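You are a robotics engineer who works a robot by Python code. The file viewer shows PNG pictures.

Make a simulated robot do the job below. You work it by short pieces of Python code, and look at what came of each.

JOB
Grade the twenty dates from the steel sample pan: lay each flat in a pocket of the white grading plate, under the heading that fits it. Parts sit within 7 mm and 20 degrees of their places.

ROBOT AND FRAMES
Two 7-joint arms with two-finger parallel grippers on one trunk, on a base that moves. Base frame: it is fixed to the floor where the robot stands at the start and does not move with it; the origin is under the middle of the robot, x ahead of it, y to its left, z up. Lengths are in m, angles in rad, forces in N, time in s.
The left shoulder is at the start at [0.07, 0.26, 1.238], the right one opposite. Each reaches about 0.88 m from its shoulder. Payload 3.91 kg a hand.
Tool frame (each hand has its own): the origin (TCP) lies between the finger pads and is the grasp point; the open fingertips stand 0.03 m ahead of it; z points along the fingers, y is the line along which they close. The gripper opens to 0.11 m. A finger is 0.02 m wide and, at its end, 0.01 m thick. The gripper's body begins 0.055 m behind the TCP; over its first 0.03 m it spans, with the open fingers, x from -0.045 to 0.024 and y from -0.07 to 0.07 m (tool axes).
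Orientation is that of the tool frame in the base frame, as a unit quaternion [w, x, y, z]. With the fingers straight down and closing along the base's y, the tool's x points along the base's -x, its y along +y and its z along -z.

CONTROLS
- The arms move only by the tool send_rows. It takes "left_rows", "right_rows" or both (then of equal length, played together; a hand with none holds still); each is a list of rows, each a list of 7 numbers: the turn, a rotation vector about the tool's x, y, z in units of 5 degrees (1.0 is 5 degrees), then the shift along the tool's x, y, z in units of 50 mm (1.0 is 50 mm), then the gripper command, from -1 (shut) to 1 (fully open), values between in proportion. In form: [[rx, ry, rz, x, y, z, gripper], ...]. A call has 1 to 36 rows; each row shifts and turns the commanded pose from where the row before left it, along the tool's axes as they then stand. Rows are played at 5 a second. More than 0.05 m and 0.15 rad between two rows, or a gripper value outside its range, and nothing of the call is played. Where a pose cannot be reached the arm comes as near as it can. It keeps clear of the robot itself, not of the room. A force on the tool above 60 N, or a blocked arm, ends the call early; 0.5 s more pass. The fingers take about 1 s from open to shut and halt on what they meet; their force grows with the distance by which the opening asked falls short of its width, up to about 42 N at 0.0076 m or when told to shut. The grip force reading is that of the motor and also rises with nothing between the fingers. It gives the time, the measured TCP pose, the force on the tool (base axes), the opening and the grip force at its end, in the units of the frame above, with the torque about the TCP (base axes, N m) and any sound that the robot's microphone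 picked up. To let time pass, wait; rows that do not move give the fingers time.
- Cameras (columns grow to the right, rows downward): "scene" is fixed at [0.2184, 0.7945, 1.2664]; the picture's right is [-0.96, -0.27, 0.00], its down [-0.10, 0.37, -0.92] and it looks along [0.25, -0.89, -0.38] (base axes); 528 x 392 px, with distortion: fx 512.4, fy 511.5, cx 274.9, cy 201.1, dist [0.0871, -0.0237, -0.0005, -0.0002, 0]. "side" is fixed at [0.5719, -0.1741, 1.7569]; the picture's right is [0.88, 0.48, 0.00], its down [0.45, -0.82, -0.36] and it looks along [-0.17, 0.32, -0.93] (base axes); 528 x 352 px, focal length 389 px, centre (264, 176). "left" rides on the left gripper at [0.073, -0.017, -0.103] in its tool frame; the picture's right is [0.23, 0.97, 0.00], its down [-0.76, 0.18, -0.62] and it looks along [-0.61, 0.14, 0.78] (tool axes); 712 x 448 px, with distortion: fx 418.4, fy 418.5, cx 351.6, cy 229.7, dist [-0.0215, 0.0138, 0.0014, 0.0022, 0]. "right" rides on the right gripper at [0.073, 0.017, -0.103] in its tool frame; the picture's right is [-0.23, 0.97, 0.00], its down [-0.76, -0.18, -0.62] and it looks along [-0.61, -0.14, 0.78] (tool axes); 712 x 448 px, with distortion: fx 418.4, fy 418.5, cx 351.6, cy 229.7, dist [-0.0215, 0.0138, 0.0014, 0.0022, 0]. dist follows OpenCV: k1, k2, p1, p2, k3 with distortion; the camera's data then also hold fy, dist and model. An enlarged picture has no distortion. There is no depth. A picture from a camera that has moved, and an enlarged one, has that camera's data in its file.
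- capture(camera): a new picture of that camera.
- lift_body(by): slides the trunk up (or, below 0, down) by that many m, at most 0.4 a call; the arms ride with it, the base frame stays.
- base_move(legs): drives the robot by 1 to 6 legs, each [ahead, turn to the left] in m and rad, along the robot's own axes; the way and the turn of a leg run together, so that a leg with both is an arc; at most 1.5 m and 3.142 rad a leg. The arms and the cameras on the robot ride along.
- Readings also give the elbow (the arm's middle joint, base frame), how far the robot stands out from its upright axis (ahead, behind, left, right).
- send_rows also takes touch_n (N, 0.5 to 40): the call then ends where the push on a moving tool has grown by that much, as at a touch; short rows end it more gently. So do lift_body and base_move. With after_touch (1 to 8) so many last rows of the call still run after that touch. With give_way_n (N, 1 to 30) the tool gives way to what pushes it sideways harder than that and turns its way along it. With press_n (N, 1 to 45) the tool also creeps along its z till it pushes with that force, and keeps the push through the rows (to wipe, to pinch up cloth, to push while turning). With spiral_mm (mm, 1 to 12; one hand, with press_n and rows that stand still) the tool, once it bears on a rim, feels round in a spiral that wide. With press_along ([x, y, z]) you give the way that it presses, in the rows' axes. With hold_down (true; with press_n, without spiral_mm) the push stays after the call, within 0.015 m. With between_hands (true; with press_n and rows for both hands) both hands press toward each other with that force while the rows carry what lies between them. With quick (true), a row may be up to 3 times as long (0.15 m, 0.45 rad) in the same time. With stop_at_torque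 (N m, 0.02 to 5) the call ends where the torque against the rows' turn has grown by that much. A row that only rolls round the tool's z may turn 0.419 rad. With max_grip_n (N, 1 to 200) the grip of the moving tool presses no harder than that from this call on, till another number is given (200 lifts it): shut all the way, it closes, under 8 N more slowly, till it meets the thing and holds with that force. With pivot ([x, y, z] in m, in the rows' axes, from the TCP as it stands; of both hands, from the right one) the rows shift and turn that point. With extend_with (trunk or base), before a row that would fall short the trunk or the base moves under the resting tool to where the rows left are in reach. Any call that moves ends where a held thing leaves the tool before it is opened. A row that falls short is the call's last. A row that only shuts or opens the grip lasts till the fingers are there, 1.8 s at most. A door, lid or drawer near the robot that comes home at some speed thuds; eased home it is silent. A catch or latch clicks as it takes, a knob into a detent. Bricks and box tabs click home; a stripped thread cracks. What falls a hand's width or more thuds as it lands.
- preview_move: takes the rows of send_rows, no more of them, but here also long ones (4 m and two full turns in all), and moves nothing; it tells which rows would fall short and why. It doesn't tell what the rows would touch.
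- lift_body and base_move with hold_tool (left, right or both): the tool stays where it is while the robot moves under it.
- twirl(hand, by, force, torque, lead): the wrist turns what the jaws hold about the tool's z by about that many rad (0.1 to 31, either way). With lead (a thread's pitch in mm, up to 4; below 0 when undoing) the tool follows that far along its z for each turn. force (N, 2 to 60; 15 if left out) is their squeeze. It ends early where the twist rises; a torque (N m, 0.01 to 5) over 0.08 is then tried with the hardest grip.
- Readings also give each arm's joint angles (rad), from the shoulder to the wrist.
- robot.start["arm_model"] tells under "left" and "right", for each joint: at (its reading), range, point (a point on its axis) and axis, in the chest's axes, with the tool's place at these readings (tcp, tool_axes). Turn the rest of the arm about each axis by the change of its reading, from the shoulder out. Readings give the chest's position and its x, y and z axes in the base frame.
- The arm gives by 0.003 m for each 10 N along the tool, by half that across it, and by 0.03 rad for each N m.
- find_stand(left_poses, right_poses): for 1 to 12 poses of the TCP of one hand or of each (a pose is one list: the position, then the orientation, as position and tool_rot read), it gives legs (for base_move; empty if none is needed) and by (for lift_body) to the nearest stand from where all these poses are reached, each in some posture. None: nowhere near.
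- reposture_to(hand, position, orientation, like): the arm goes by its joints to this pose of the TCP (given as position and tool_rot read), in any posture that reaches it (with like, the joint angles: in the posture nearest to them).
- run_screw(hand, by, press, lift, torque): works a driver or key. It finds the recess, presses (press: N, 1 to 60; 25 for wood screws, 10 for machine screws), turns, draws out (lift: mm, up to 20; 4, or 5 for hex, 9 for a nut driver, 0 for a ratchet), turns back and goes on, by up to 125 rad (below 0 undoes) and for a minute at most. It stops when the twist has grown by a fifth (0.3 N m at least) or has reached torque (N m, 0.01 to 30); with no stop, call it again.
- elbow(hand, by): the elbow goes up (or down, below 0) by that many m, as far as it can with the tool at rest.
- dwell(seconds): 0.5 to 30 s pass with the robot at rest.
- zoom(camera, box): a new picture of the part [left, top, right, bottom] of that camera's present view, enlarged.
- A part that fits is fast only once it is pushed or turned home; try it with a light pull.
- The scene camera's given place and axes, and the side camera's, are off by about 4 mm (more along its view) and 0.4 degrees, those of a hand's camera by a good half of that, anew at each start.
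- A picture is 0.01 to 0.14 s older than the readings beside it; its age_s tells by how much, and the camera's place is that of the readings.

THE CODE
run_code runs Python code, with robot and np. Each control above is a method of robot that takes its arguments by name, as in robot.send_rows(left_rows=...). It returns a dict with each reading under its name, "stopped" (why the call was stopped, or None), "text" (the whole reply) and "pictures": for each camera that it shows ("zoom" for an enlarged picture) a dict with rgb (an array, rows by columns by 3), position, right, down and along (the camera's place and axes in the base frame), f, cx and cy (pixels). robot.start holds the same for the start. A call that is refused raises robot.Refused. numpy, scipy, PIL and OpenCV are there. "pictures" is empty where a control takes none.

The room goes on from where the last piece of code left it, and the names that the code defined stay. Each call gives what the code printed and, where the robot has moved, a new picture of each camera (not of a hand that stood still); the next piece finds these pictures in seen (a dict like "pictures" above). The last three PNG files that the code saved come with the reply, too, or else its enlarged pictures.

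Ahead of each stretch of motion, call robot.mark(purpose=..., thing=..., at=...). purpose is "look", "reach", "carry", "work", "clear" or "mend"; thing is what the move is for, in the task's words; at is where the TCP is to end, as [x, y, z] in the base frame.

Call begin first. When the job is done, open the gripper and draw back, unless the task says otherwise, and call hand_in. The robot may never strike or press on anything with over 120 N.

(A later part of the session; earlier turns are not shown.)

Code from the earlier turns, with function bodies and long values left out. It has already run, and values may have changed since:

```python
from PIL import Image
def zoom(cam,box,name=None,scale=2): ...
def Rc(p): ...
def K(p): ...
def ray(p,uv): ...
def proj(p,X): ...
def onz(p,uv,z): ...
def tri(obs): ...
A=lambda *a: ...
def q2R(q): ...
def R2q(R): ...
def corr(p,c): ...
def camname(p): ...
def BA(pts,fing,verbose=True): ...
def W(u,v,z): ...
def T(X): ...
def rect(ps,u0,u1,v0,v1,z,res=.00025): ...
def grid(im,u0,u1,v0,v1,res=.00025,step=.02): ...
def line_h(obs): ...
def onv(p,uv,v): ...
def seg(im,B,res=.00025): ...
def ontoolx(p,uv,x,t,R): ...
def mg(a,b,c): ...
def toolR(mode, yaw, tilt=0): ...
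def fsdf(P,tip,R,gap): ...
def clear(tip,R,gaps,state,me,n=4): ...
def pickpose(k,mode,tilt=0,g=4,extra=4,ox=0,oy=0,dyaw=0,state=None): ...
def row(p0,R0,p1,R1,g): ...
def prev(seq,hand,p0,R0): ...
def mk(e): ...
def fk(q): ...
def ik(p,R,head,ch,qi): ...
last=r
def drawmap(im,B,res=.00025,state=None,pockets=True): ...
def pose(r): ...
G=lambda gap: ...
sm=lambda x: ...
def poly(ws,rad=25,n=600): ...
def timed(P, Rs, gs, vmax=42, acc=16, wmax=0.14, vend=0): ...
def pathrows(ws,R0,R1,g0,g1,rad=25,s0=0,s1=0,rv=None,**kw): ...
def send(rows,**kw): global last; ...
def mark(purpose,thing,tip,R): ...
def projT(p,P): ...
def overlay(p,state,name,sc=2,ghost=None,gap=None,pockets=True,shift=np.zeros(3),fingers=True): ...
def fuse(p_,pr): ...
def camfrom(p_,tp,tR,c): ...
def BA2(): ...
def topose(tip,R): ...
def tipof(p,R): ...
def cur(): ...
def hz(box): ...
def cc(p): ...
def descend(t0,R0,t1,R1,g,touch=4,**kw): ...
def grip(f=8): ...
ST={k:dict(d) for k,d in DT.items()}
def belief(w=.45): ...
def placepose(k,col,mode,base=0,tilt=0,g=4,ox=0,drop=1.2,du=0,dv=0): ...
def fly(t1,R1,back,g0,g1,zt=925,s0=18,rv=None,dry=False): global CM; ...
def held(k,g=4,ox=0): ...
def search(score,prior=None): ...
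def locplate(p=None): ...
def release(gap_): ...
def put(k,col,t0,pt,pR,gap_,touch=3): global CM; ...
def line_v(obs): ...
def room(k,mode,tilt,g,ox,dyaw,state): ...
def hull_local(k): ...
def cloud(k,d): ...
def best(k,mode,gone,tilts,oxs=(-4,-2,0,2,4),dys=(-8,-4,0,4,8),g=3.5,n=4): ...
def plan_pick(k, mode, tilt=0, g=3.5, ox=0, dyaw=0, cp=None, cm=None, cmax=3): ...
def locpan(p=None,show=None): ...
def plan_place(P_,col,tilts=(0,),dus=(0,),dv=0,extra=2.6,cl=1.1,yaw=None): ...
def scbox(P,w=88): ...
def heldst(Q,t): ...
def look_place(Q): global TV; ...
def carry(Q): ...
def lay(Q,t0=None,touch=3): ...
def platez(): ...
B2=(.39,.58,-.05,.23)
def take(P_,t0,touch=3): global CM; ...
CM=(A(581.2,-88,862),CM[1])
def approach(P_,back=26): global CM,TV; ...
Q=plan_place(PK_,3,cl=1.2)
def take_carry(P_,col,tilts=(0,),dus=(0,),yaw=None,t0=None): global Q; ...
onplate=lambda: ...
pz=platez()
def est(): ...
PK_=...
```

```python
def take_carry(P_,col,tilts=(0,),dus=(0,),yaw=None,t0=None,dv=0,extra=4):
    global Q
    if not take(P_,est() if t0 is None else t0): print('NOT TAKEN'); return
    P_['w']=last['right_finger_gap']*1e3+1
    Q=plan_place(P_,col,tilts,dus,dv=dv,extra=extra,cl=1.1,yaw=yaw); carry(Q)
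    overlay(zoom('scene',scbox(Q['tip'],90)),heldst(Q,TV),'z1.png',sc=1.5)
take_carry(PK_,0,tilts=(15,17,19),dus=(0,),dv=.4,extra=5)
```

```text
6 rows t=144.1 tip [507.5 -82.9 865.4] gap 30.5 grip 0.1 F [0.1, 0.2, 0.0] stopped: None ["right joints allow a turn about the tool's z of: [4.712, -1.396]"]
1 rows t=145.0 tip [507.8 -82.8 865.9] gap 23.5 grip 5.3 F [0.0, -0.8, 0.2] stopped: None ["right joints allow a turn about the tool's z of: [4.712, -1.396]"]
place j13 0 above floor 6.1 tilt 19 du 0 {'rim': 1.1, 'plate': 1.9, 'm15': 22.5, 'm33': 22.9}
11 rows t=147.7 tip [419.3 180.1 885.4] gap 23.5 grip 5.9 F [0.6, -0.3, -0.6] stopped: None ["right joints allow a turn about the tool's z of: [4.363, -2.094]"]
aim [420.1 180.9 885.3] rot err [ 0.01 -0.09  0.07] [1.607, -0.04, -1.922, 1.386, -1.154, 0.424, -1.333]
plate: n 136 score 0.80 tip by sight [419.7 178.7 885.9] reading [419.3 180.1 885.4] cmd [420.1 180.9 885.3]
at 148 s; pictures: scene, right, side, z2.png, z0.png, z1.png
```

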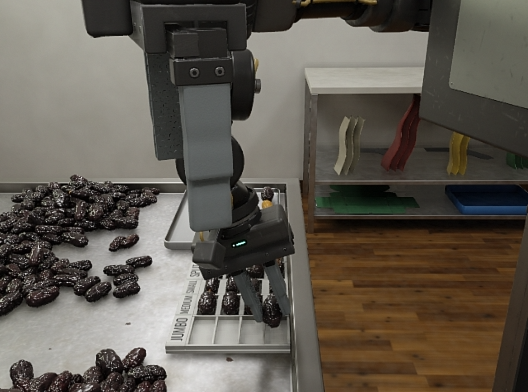

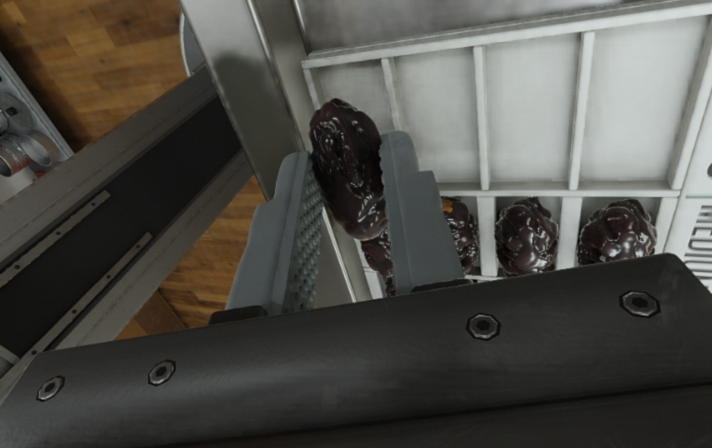

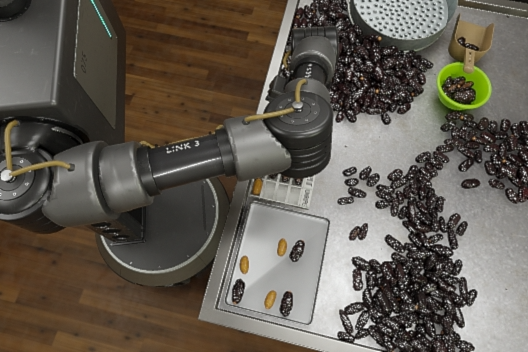

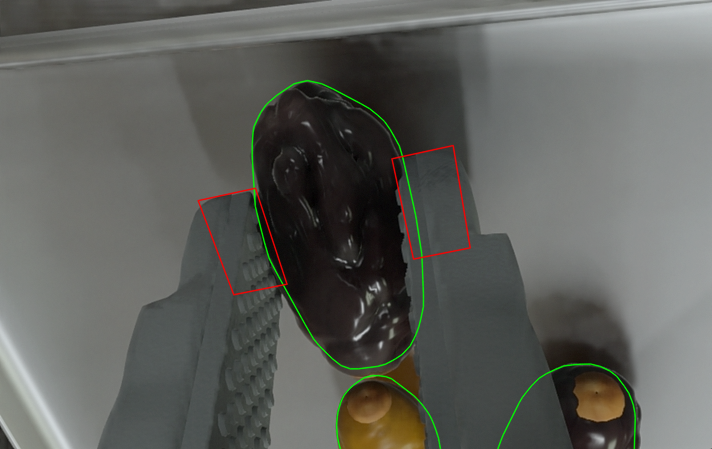

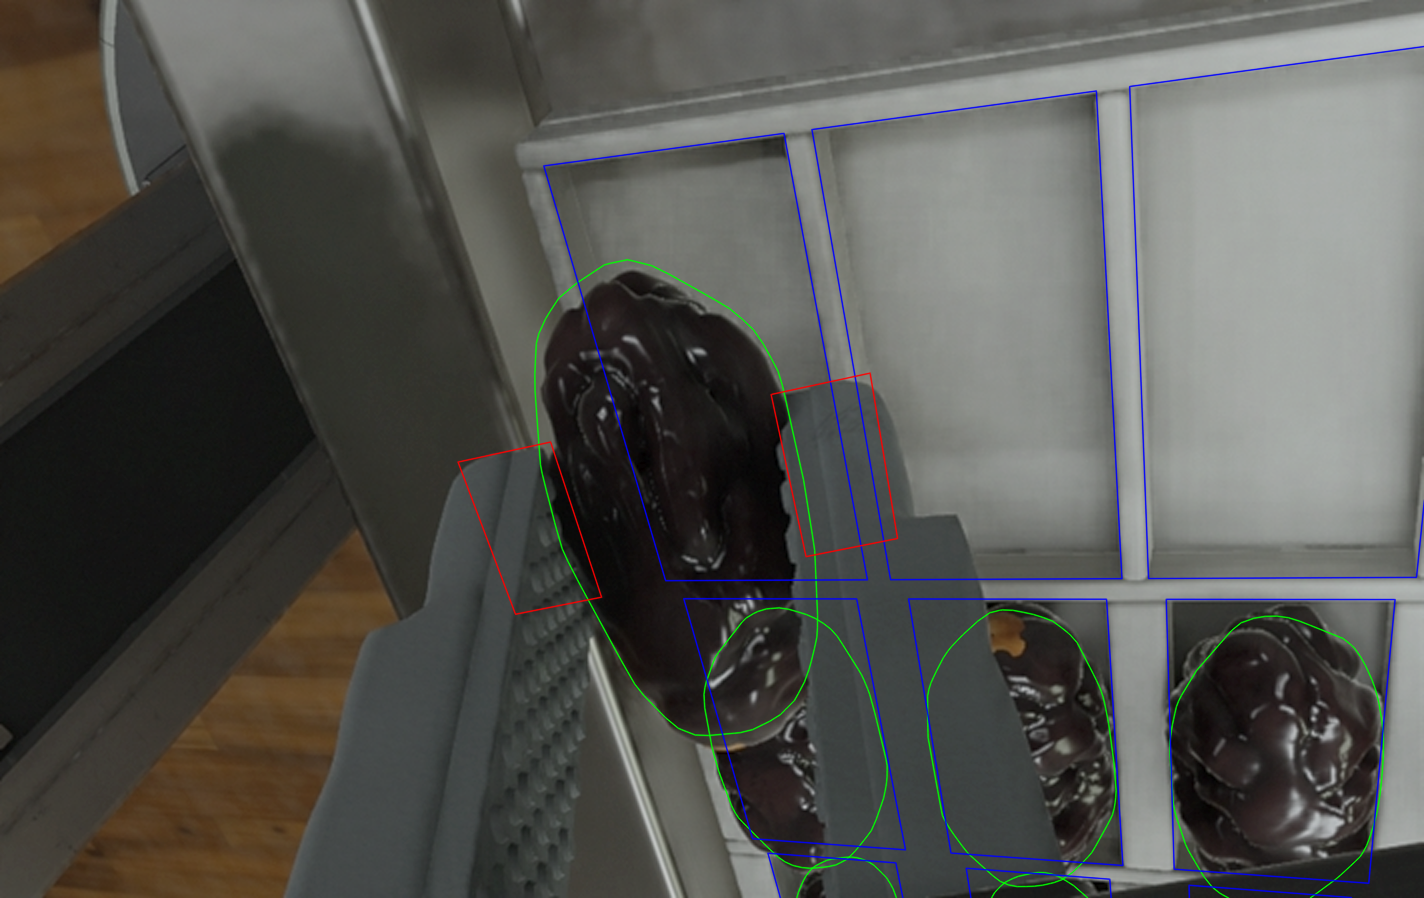

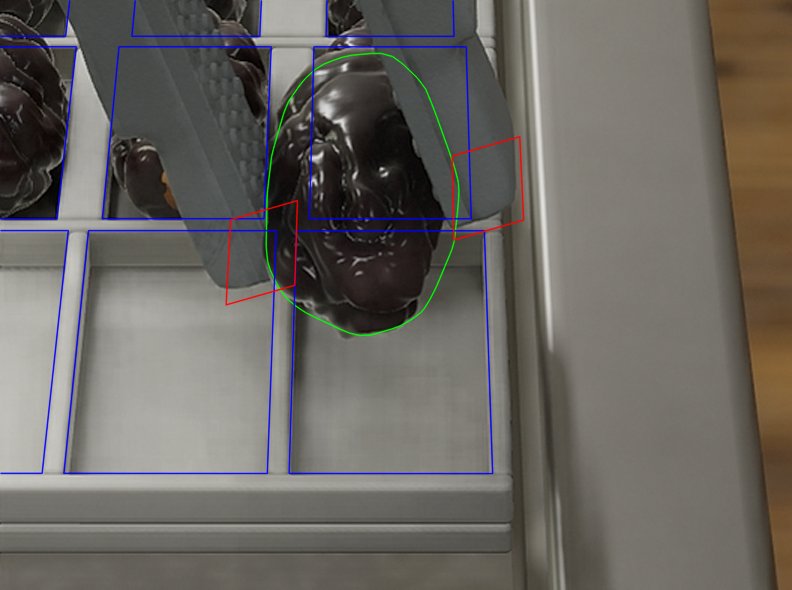

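```python
Q['tip']+=[0,1.2,-.4]
print(lay(Q,A(420.3,179.8,886))); overlay(hz([150,20,570,284]),ST,'z0.png')
best('j24','w',[],(16,18),g=3.5); best('y23','e',[],(0,))
```

```text
4 rows t=148.9 tip [416.5 182.6 870. ] gap 23.5 grip 5.5 F [-0.3, 0.6, 0.0] stopped: None ["right joints allow a turn about the tool's z of: [4.363, -2.094]"]
1 rows t=149.5 tip [414.6 183.  870.1] gap 29.5 grip 0.2 F [-1.2, -0.7, -0.5] stopped: None ["right joints allow a turn about the tool's z of: [4.363, -2.094]"]
True
j24 w [] [(18, 4, 0, 29.1, 3.7), (18, 4, -4, 29.1, 3.8), (18, 4, -8, 29.1, 3.9), (18, 4, 4, 29.3, 3.5)]
y23 e [] [(0, 0, 0, 57.4, 67.8), (0, 2, 0, 57.5, 67.8), (0, -2, 0, 57.3, 67.8), (0, 0, 4, 57.2, 67.9)]
at 150 s; pictures: scene, right, side, z1.png, z0.png
```

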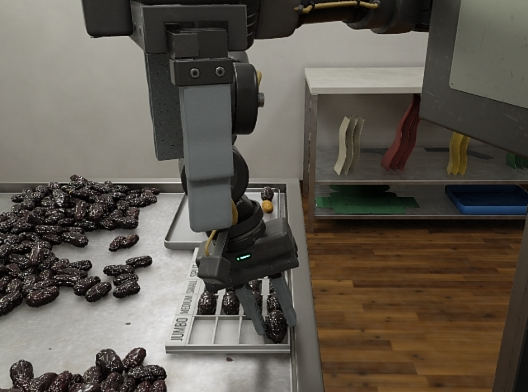

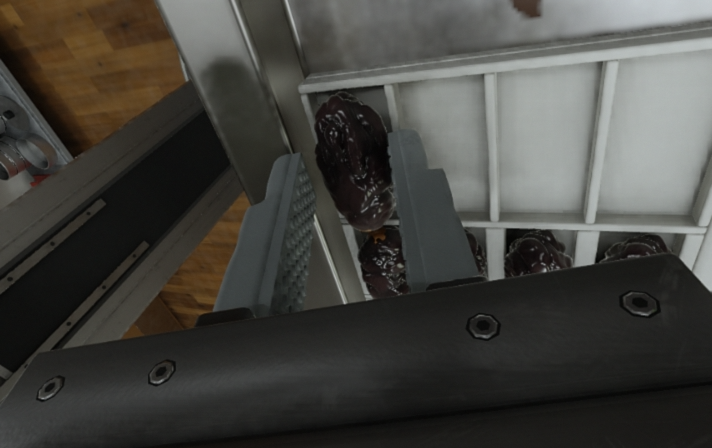

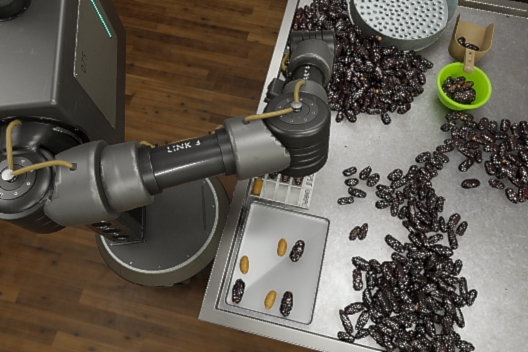

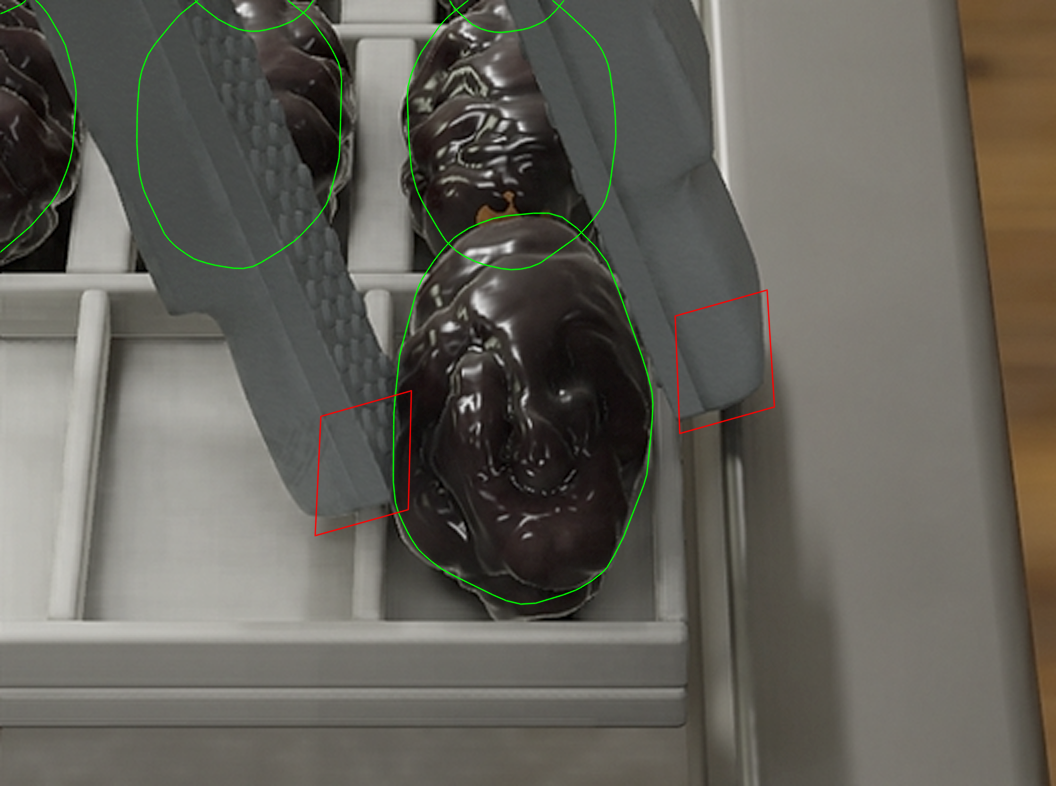

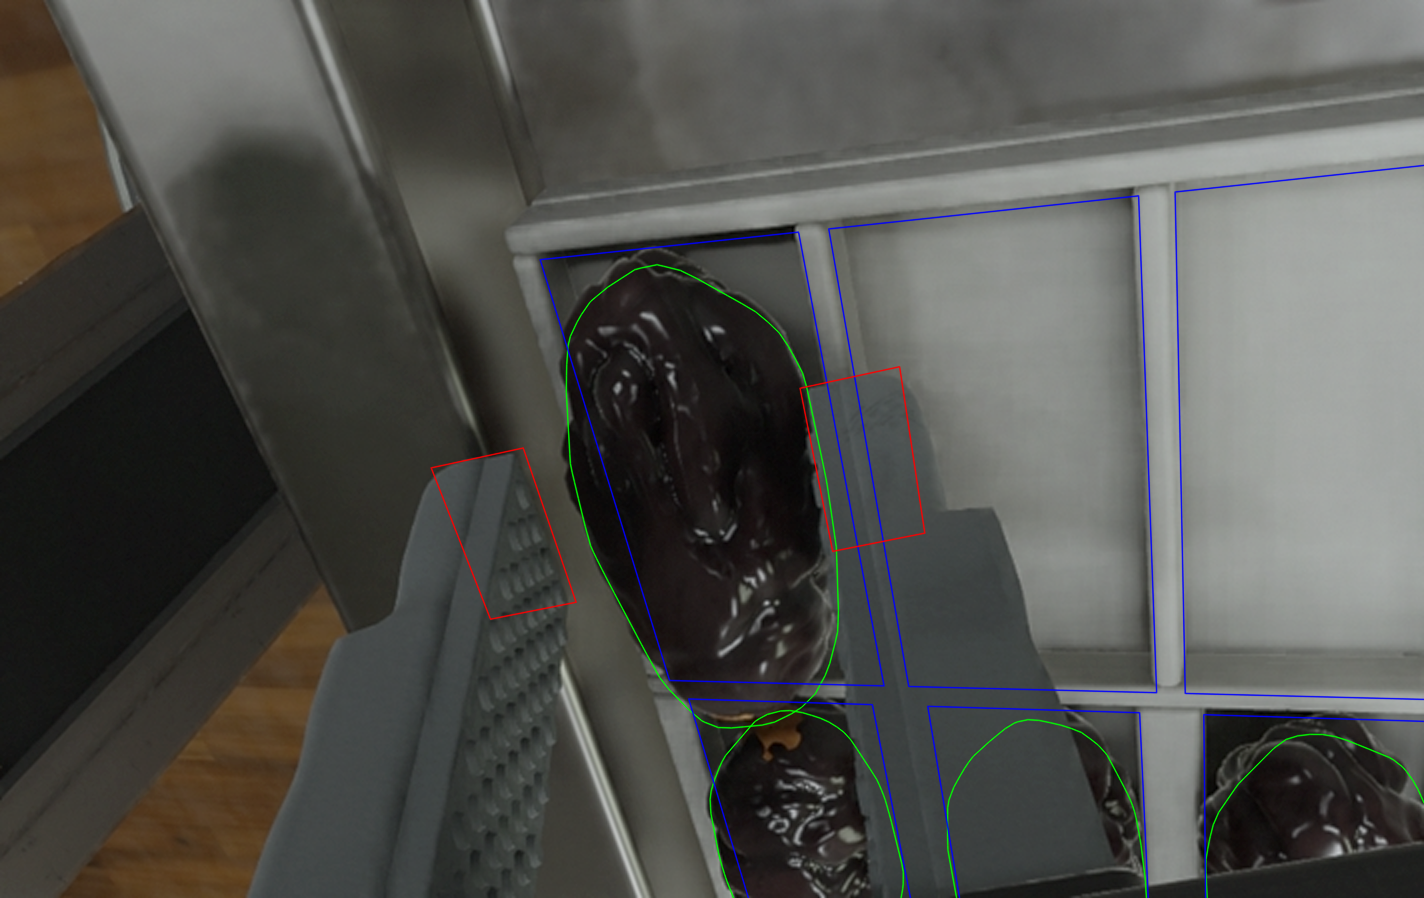

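```python
PK_=plan_pick('j24','w',18,3.5,2,0,cp=1.6,cm=1.4)
PK_['gap']=29.5
approach(PK_)
```

```text
j24 room 29.5 3.1 gap 30.0 width 27.0 {'floor': 1.0, 'y23': 1.7}
13 rows t=152.6 tip [ 550.8 -141.2  887.2] gap 29.5 grip 0.0 F [1.3, -0.5, 1.0] stopped: None ["right joints allow a turn about the tool's z of: [4.712, -1.396]"]
aim [ 551.6 -141.9  888.2] rot err [ 0.01 -0.06 -0.25] [1.698, 0.756, -2.058, 1.672, -1.194, 0.365, -1.665]
pan: n 60 score 0.50 tip by sight [ 549.7 -141.5  886.9] reading [ 550.8 -141.2  887.2] cmd [ 551.6 -141.9  887.1]
at 153 s; pictures: scene, right, side, z0.png, z1.png
```

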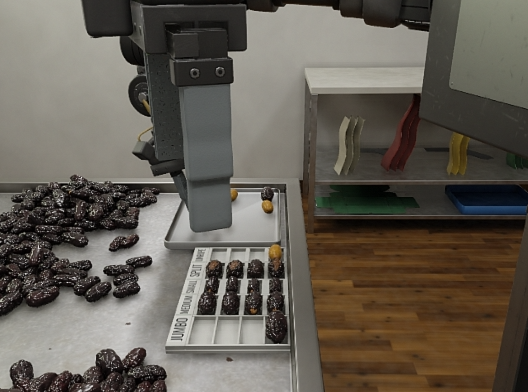

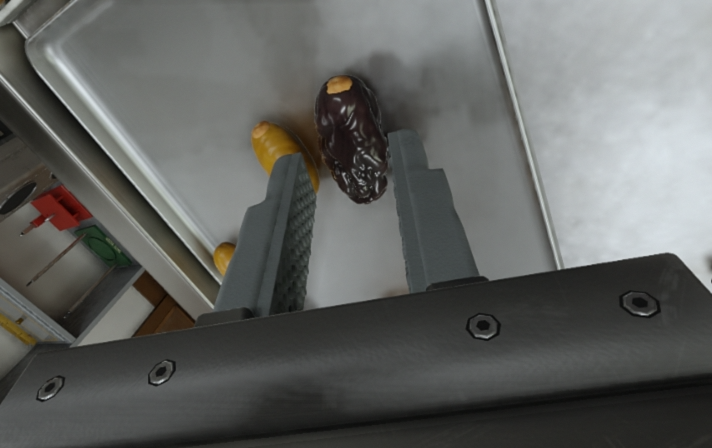

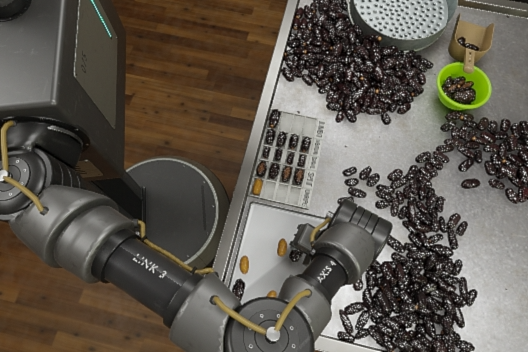

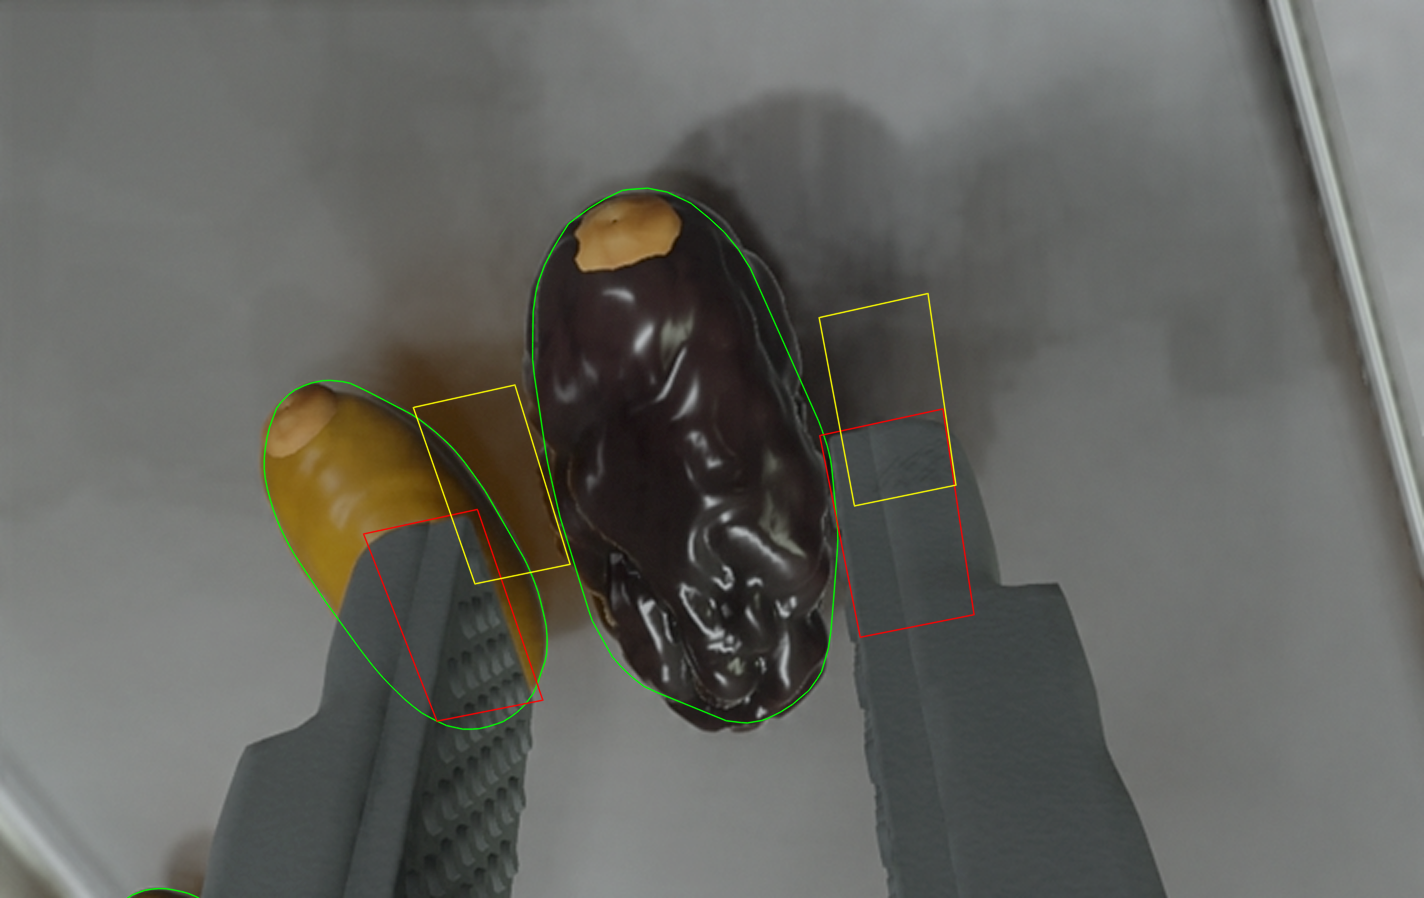

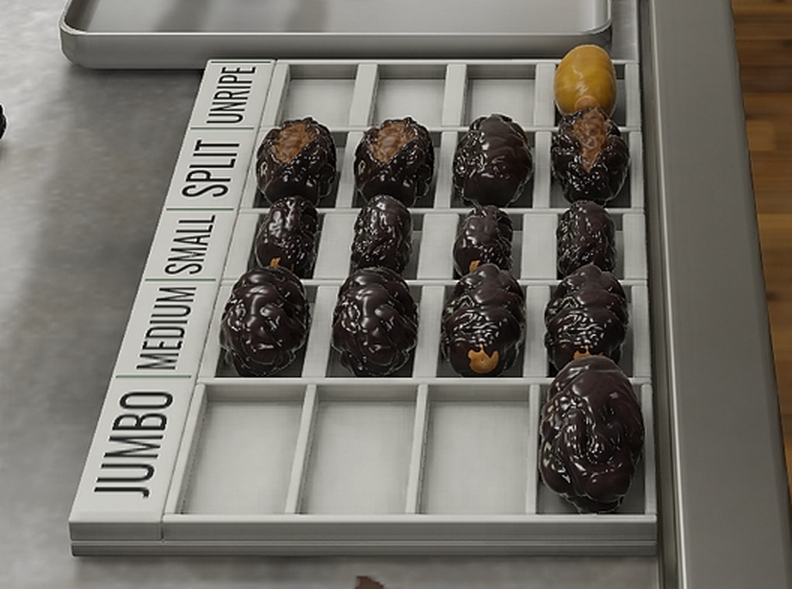

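```python
take_carry(PK_,1,tilts=(16,18,20),dus=(0,),dv=.4,extra=5)
```

```text
5 rows t=154.2 tip [ 544.3 -139.9  864.1] gap 29.5 grip 0.0 F [-1.1, 0.4, -1.4] stopped: None ["right joints allow a turn about the tool's z of: [4.712, -1.396]"]
1 rows t=155.5 tip [ 543.8 -140.1  864.1] gap 22.8 grip 7.8 F [0.0, -0.6, 0.9] stopped: None ["right joints allow a turn about the tool's z of: [4.712, -1.396]"]
place j24 1 above floor 5.8 tilt 20 du 0 {'j13': 1.1, 'plate': 1.3, 'm45': 25.0, 'm15': 25.2}
13 rows t=158.6 tip [451.7 185.3 883.9] gap 22.8 grip 8.2 F [-0.1, -0.6, -0.9] stopped: None ["right joints allow a turn about the tool's z of: [4.538, -1.92]"]
aim [451.9 182.9 884.8] rot err [-0.03  0.25  0.23] [1.599, -0.065, -1.948, 1.211, -1.187, 0.504, -1.477]
plate: n 82 score 0.83 tip by sight [452.  183.5 883.5] reading [451.7 185.3 883.9] cmd [451.9 182.9 884.8]
at 159 s; pictures: scene, right, side, z2.png, z0.png, z1.png
```

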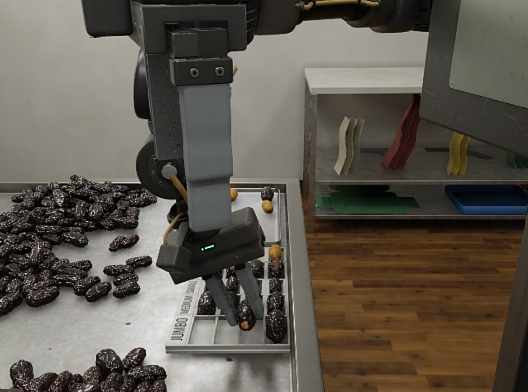

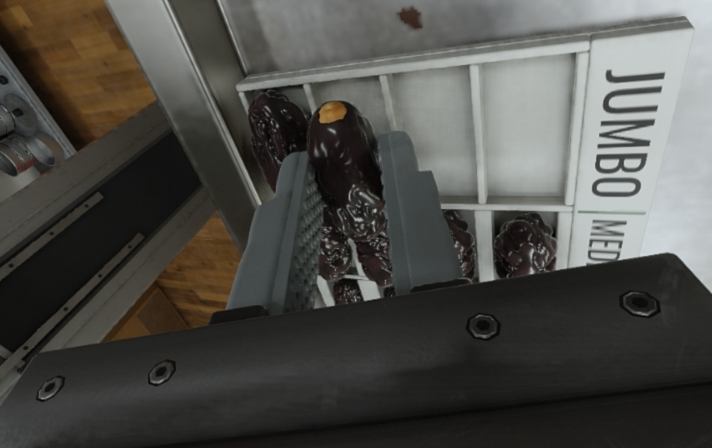

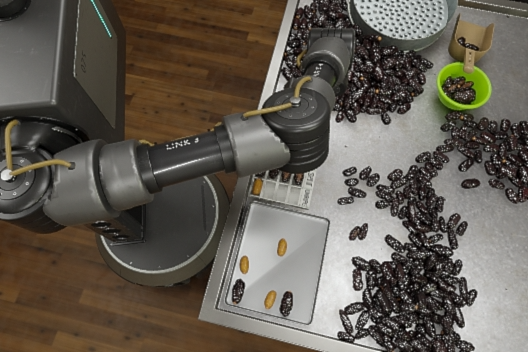

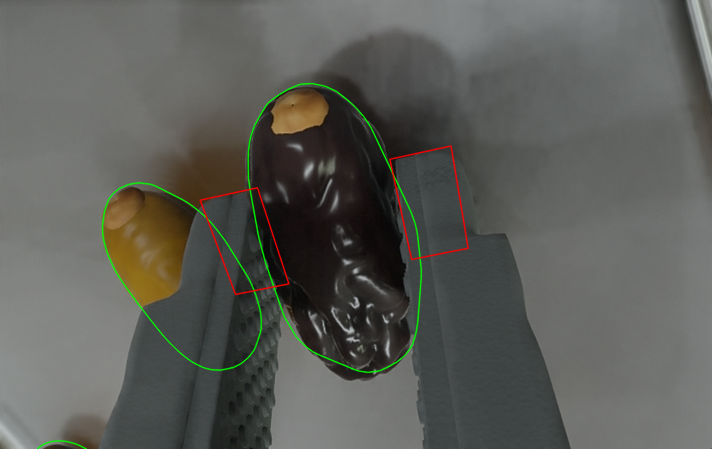

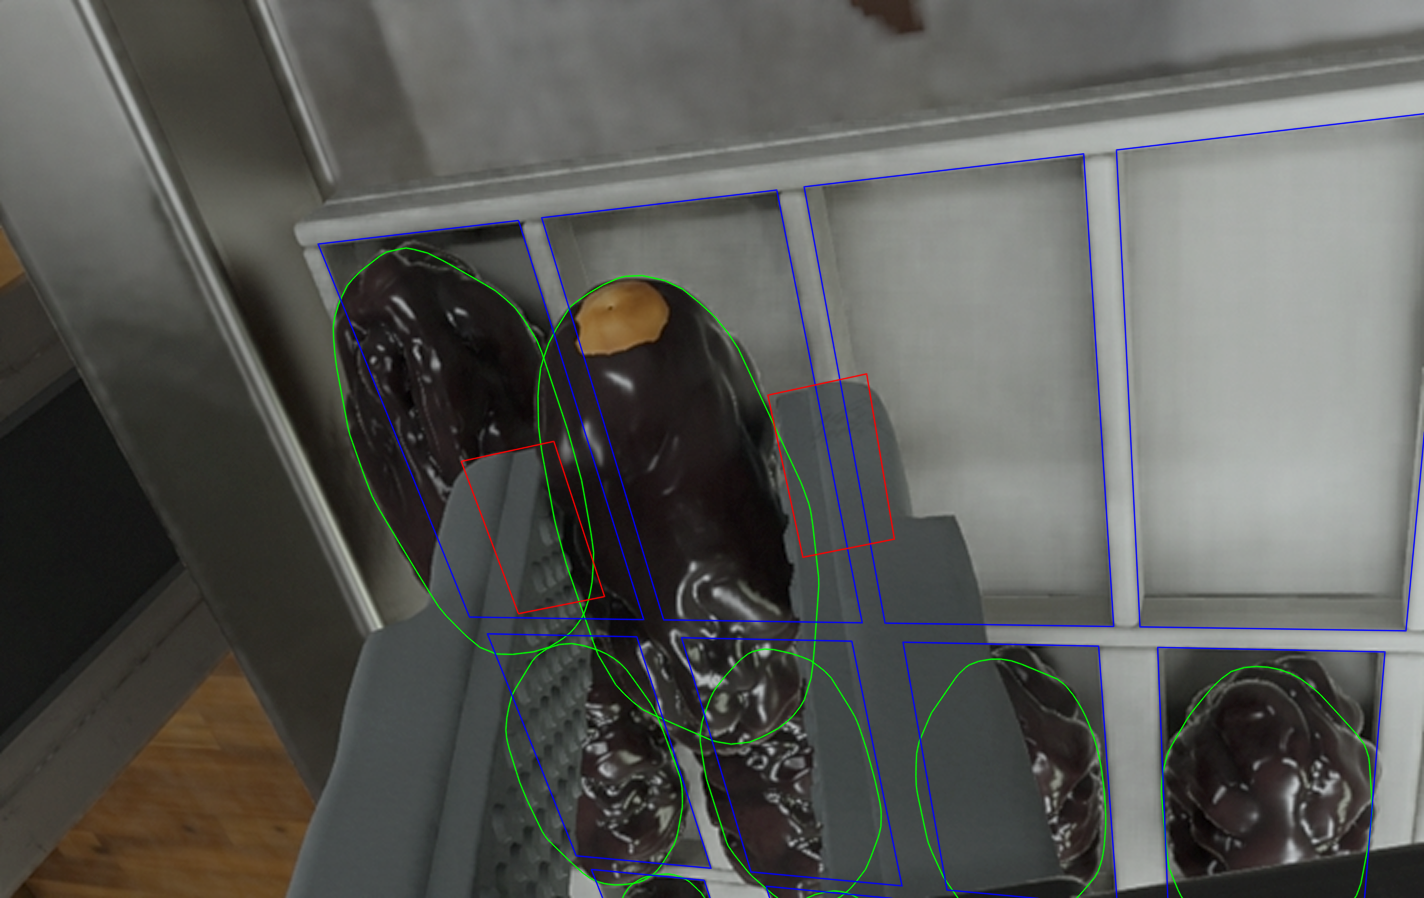

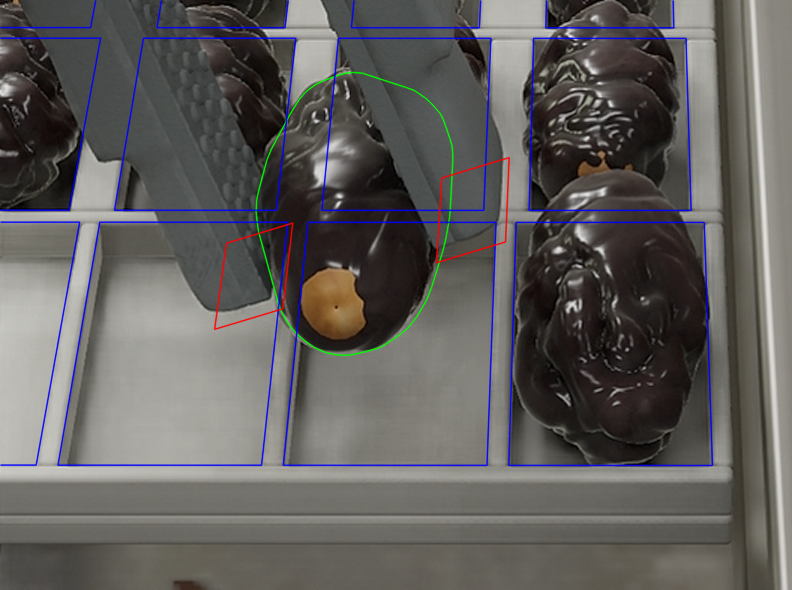

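```python
Q['gap']=29.5
if lay(Q,A(452.3,183.5,884.2)):
    overlay(hz([150,20,570,284]),ST,'z2.png',sc=1)
    PK_=plan_pick('j44','w',18,3.5,0,0,cp=1.3,cm=1.4); PK_['gap']=29.5
    approach(PK_)
```

```text
3 rows t=159.6 tip [446.6 184.3 871.5] gap 22.8 grip 8.1 F [0.4, 0.3, 0.0] stopped: None ["right joints allow a turn about the tool's z of: [4.538, -1.92]"]
1 rows t=160.4 tip [446.8 182.7 871.8] gap 29.8 grip 0.1 F [0.3, -0.1, 0.1] stopped: None ["right joints allow a turn about the tool's z of: [4.538, -1.92]"]
j44 room 30.4 5.9 gap 29.6 width 26.9 {'floor': 1.1, 'y43': 3.3, 'panwall': 17.5}
15 rows t=163.8 tip [ 551.1 -260.6  888.3] gap 29.8 grip 0.0 F [0.3, 0.2, 0.3] stopped: None ["right joints allow a turn about the tool's z of: [5.061, -0.873]"]
aim [ 551.5 -259.8  888.2] rot err [-0.15 -0.12 -0.4 ] [1.796, 0.932, -2.213, 1.67, -1.258, 0.361, -2.105]
pan: n 74 score 0.53 tip by sight [ 550.6 -261.1  888.6] reading [ 551.1 -260.6  888.3] cmd [ 551.5 -259.8  887.9]
at 164 s; pictures: scene, right, side, z2.png, z0.png, z1.png
```

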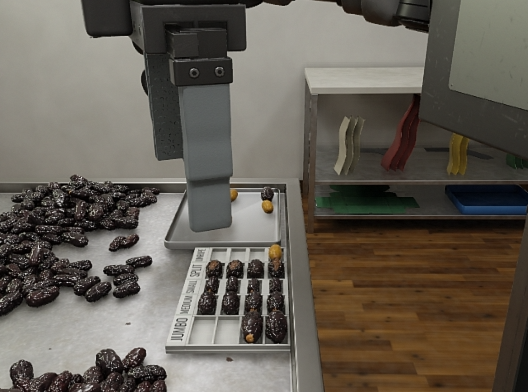

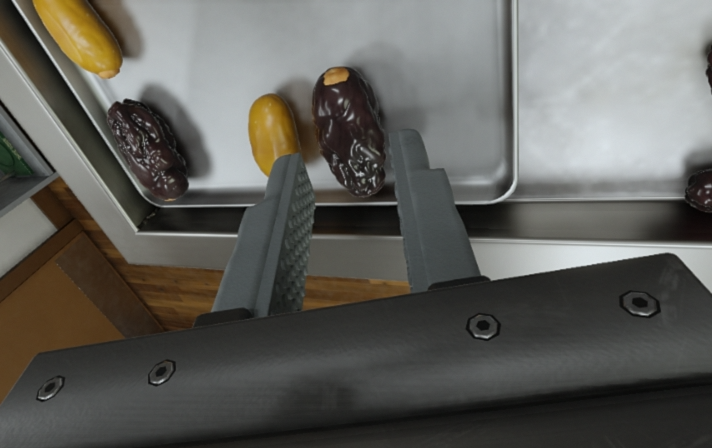

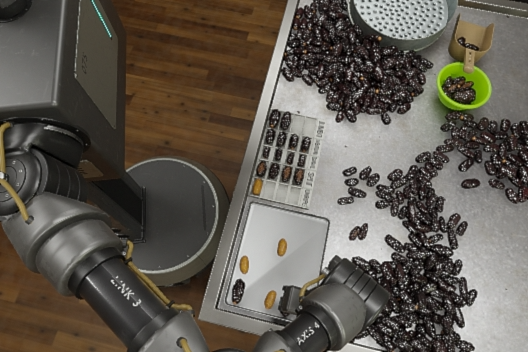

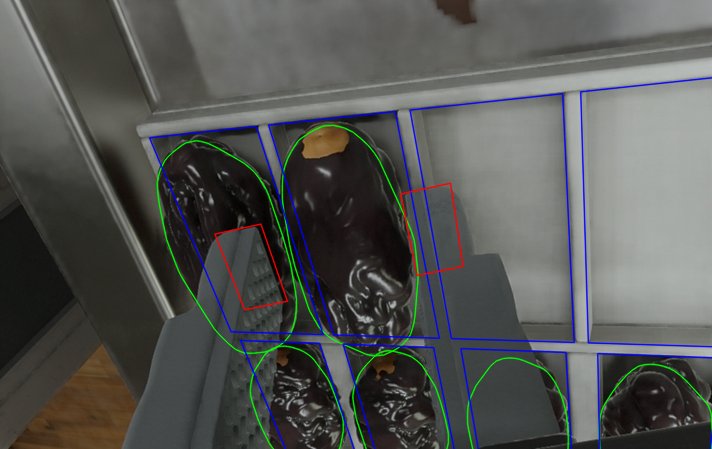

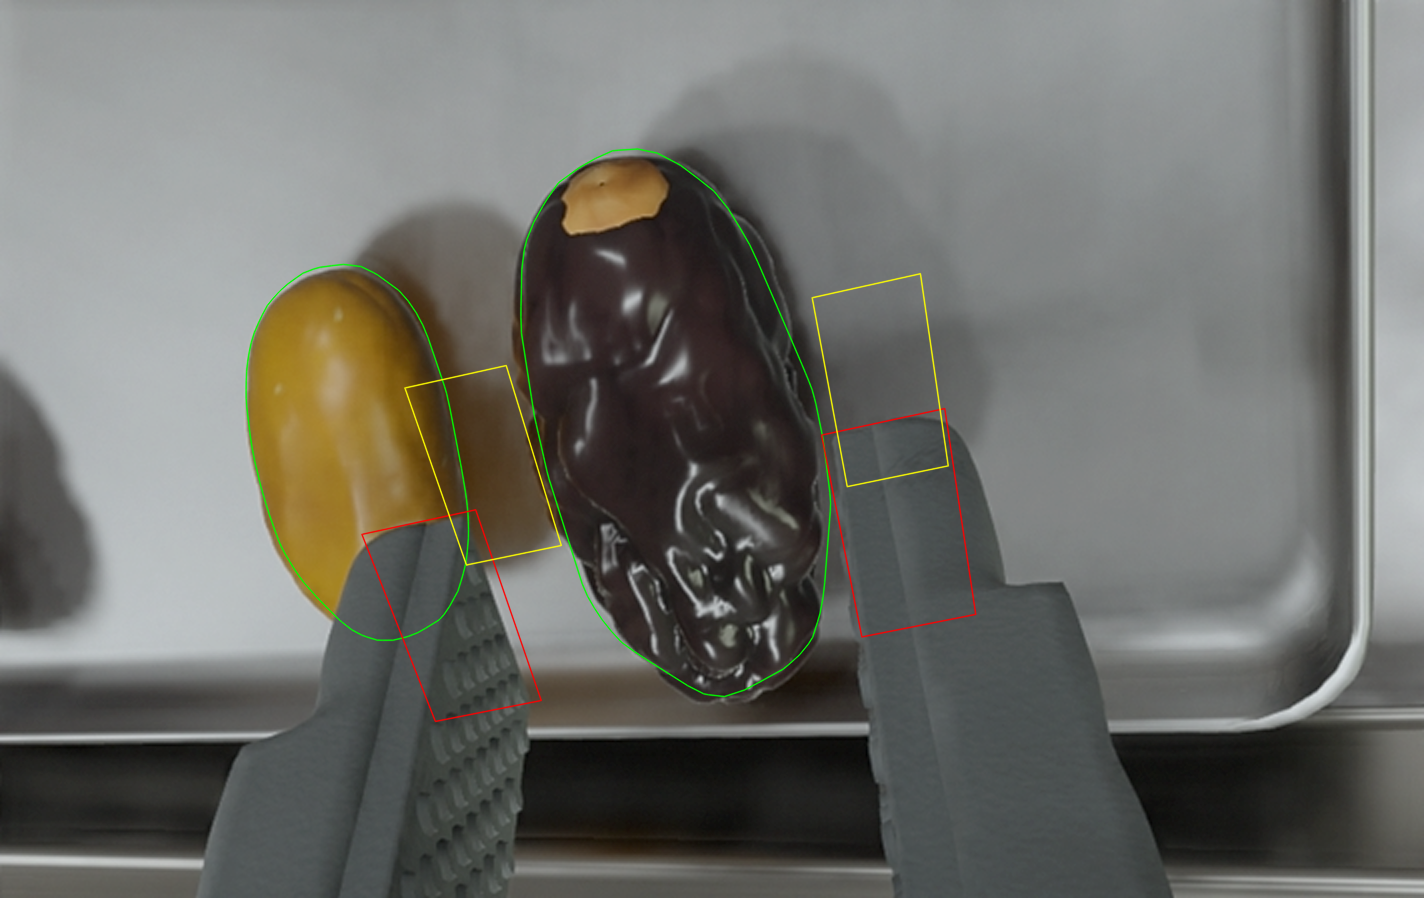

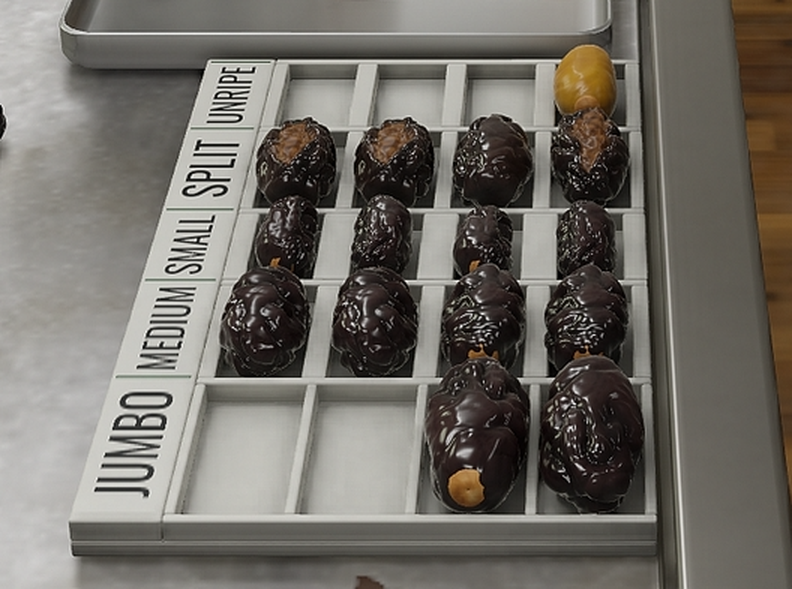

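```python
ST['j24'].update(u=448.6)
take_carry(PK_,2,tilts=(16,18,20),dus=(0,),dv=.4,extra=5,t0=A(551.8,-260.2,888.4))
```

```text
6 rows t=165.5 tip [ 543.4 -260.1  863.8] gap 29.8 grip 0.0 F [0.6, -0.1, -0.3] stopped: None ["right joints allow a turn about the tool's z of: [5.061, -0.873]"]
1 rows t=166.3 tip [ 543.8 -260.3  864.2] gap 23.5 grip 6.5 F [-0.3, -0.1, 0.3] stopped: None ["right joints allow a turn about the tool's z of: [5.061, -0.873]"]
place j44 2 above floor 6.4 tilt 20 du 0 {'j24': 1.1, 'plate': 1.9, 'm34': 23.0, 'm45': 24.2}
15 rows t=169.7 tip [484.6 184.1 884.8] gap 23.4 grip 6.6 F [-1.0, 0.3, 0.0] stopped: None ["right joints allow a turn about the tool's z of: [4.712, -1.92]"]
aim [482.9 180.9 885.4] rot err [ 0.2  -0.15  0.27] [1.613, -0.106, -2.03, 1.051, -1.192, 0.614, -1.59]
plate: n 32 score 0.80 tip by sight [484.1 182.  883.1] reading [484.6 184.1 884.8] cmd [482.9 180.9 885.4]
at 170 s; pictures: scene, right, side, z2.png, z0.png, z1.png
```

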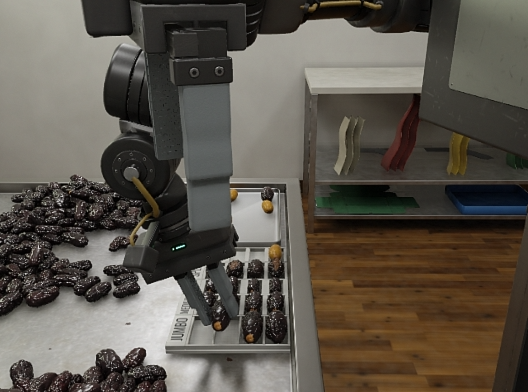

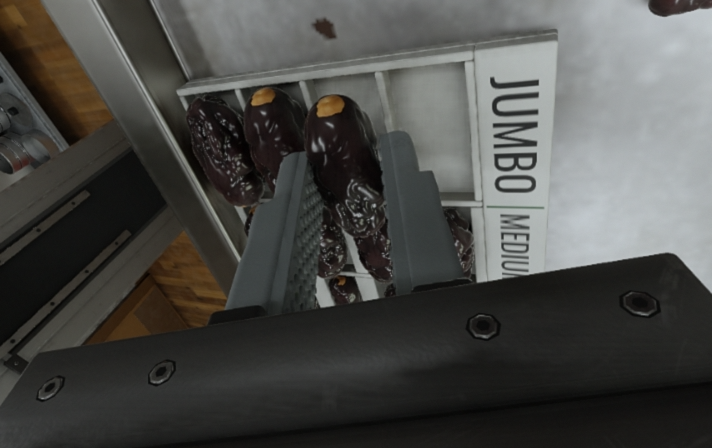

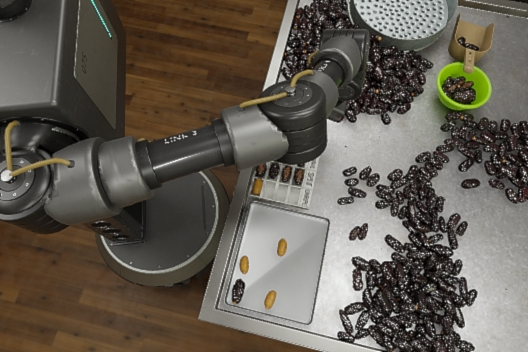

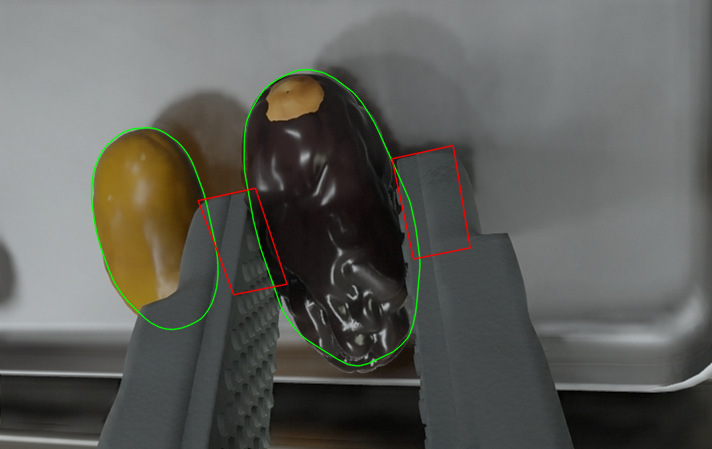

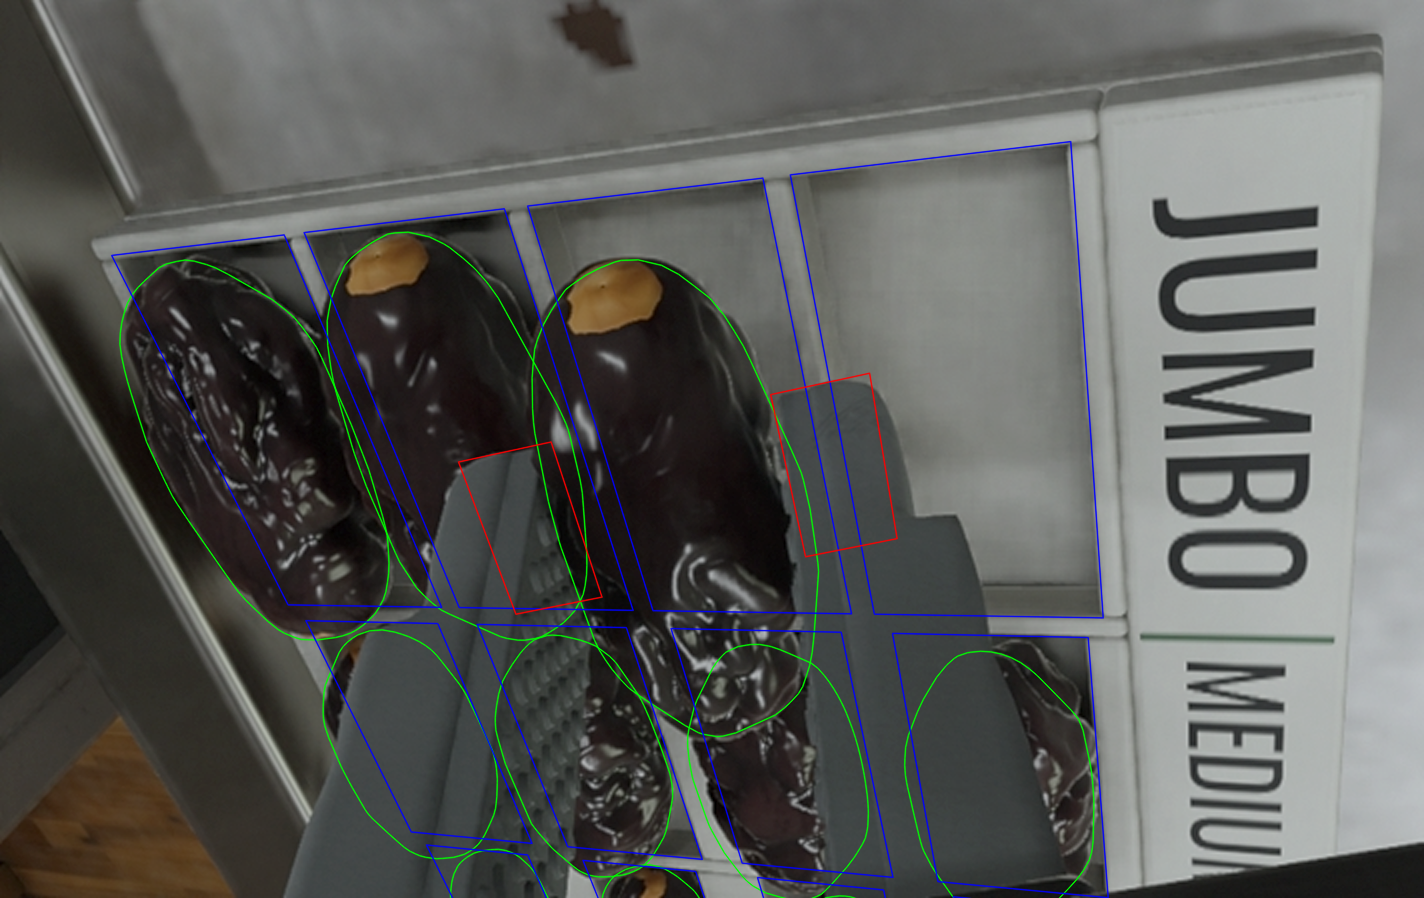

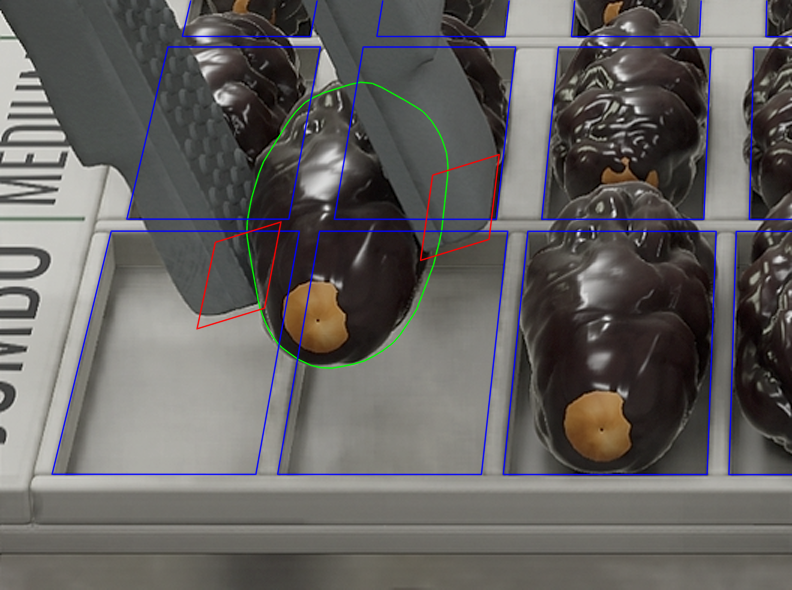

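```python
Q['gap']=29.8
if lay(Q,A(484.3,182.3,884.3)):
    PK_=plan_pick('j41','w',18,3.3,0,0,cp=1.3,cm=1.6); PK_['gap']=29.8
    approach(PK_)
    overlay(zoom('scene',scbox(PK_['tip']+[0,0,12],60)),ST,'z2.png',ghost=(PK_['tip'],PK_['R']),sc=1.5)
```

```text
3 rows t=170.9 tip [479.  180.6 872.8] gap 23.4 grip 6.0 F [0.8, 0.6, -0.5] stopped: None ["right joints allow a turn about the tool's z of: [4.712, -1.92]"]
1 rows t=171.6 tip [479.7 181.2 871.7] gap 30.2 grip 0.1 F [0.4, 0.1, 0.2] stopped: None ["right joints allow a turn about the tool's z of: [4.712, -1.92]"]
j41 room 34.8 12.7 gap 29.8 width 26.9 {'floor': 1.5, 'panwall': 2.0, 'rim': 10.8, 'y31': 29.2}
15 rows t=175.1 tip [ 438.2 -261.6  890.1] gap 30.2 grip 0.1 F [0.0, -0.2, 0.3] stopped: None ["right joints allow a turn about the tool's z of: [4.712, -1.047]"]
aim [ 441.3 -258.9  888.6] rot err [-0.04  0.34  0.32] [1.761, 1.121, -2.11, 2.15, -1.288, 0.178, -1.817]
pan: n 102 score 0.86 tip by sight [ 437.1 -261.1  889.7] reading [ 438.2 -261.6  890.1] cmd [ 441.3 -258.9  889.3]
at 175 s; pictures: scene, right, side, z0.png, z1.png, z2.png
```

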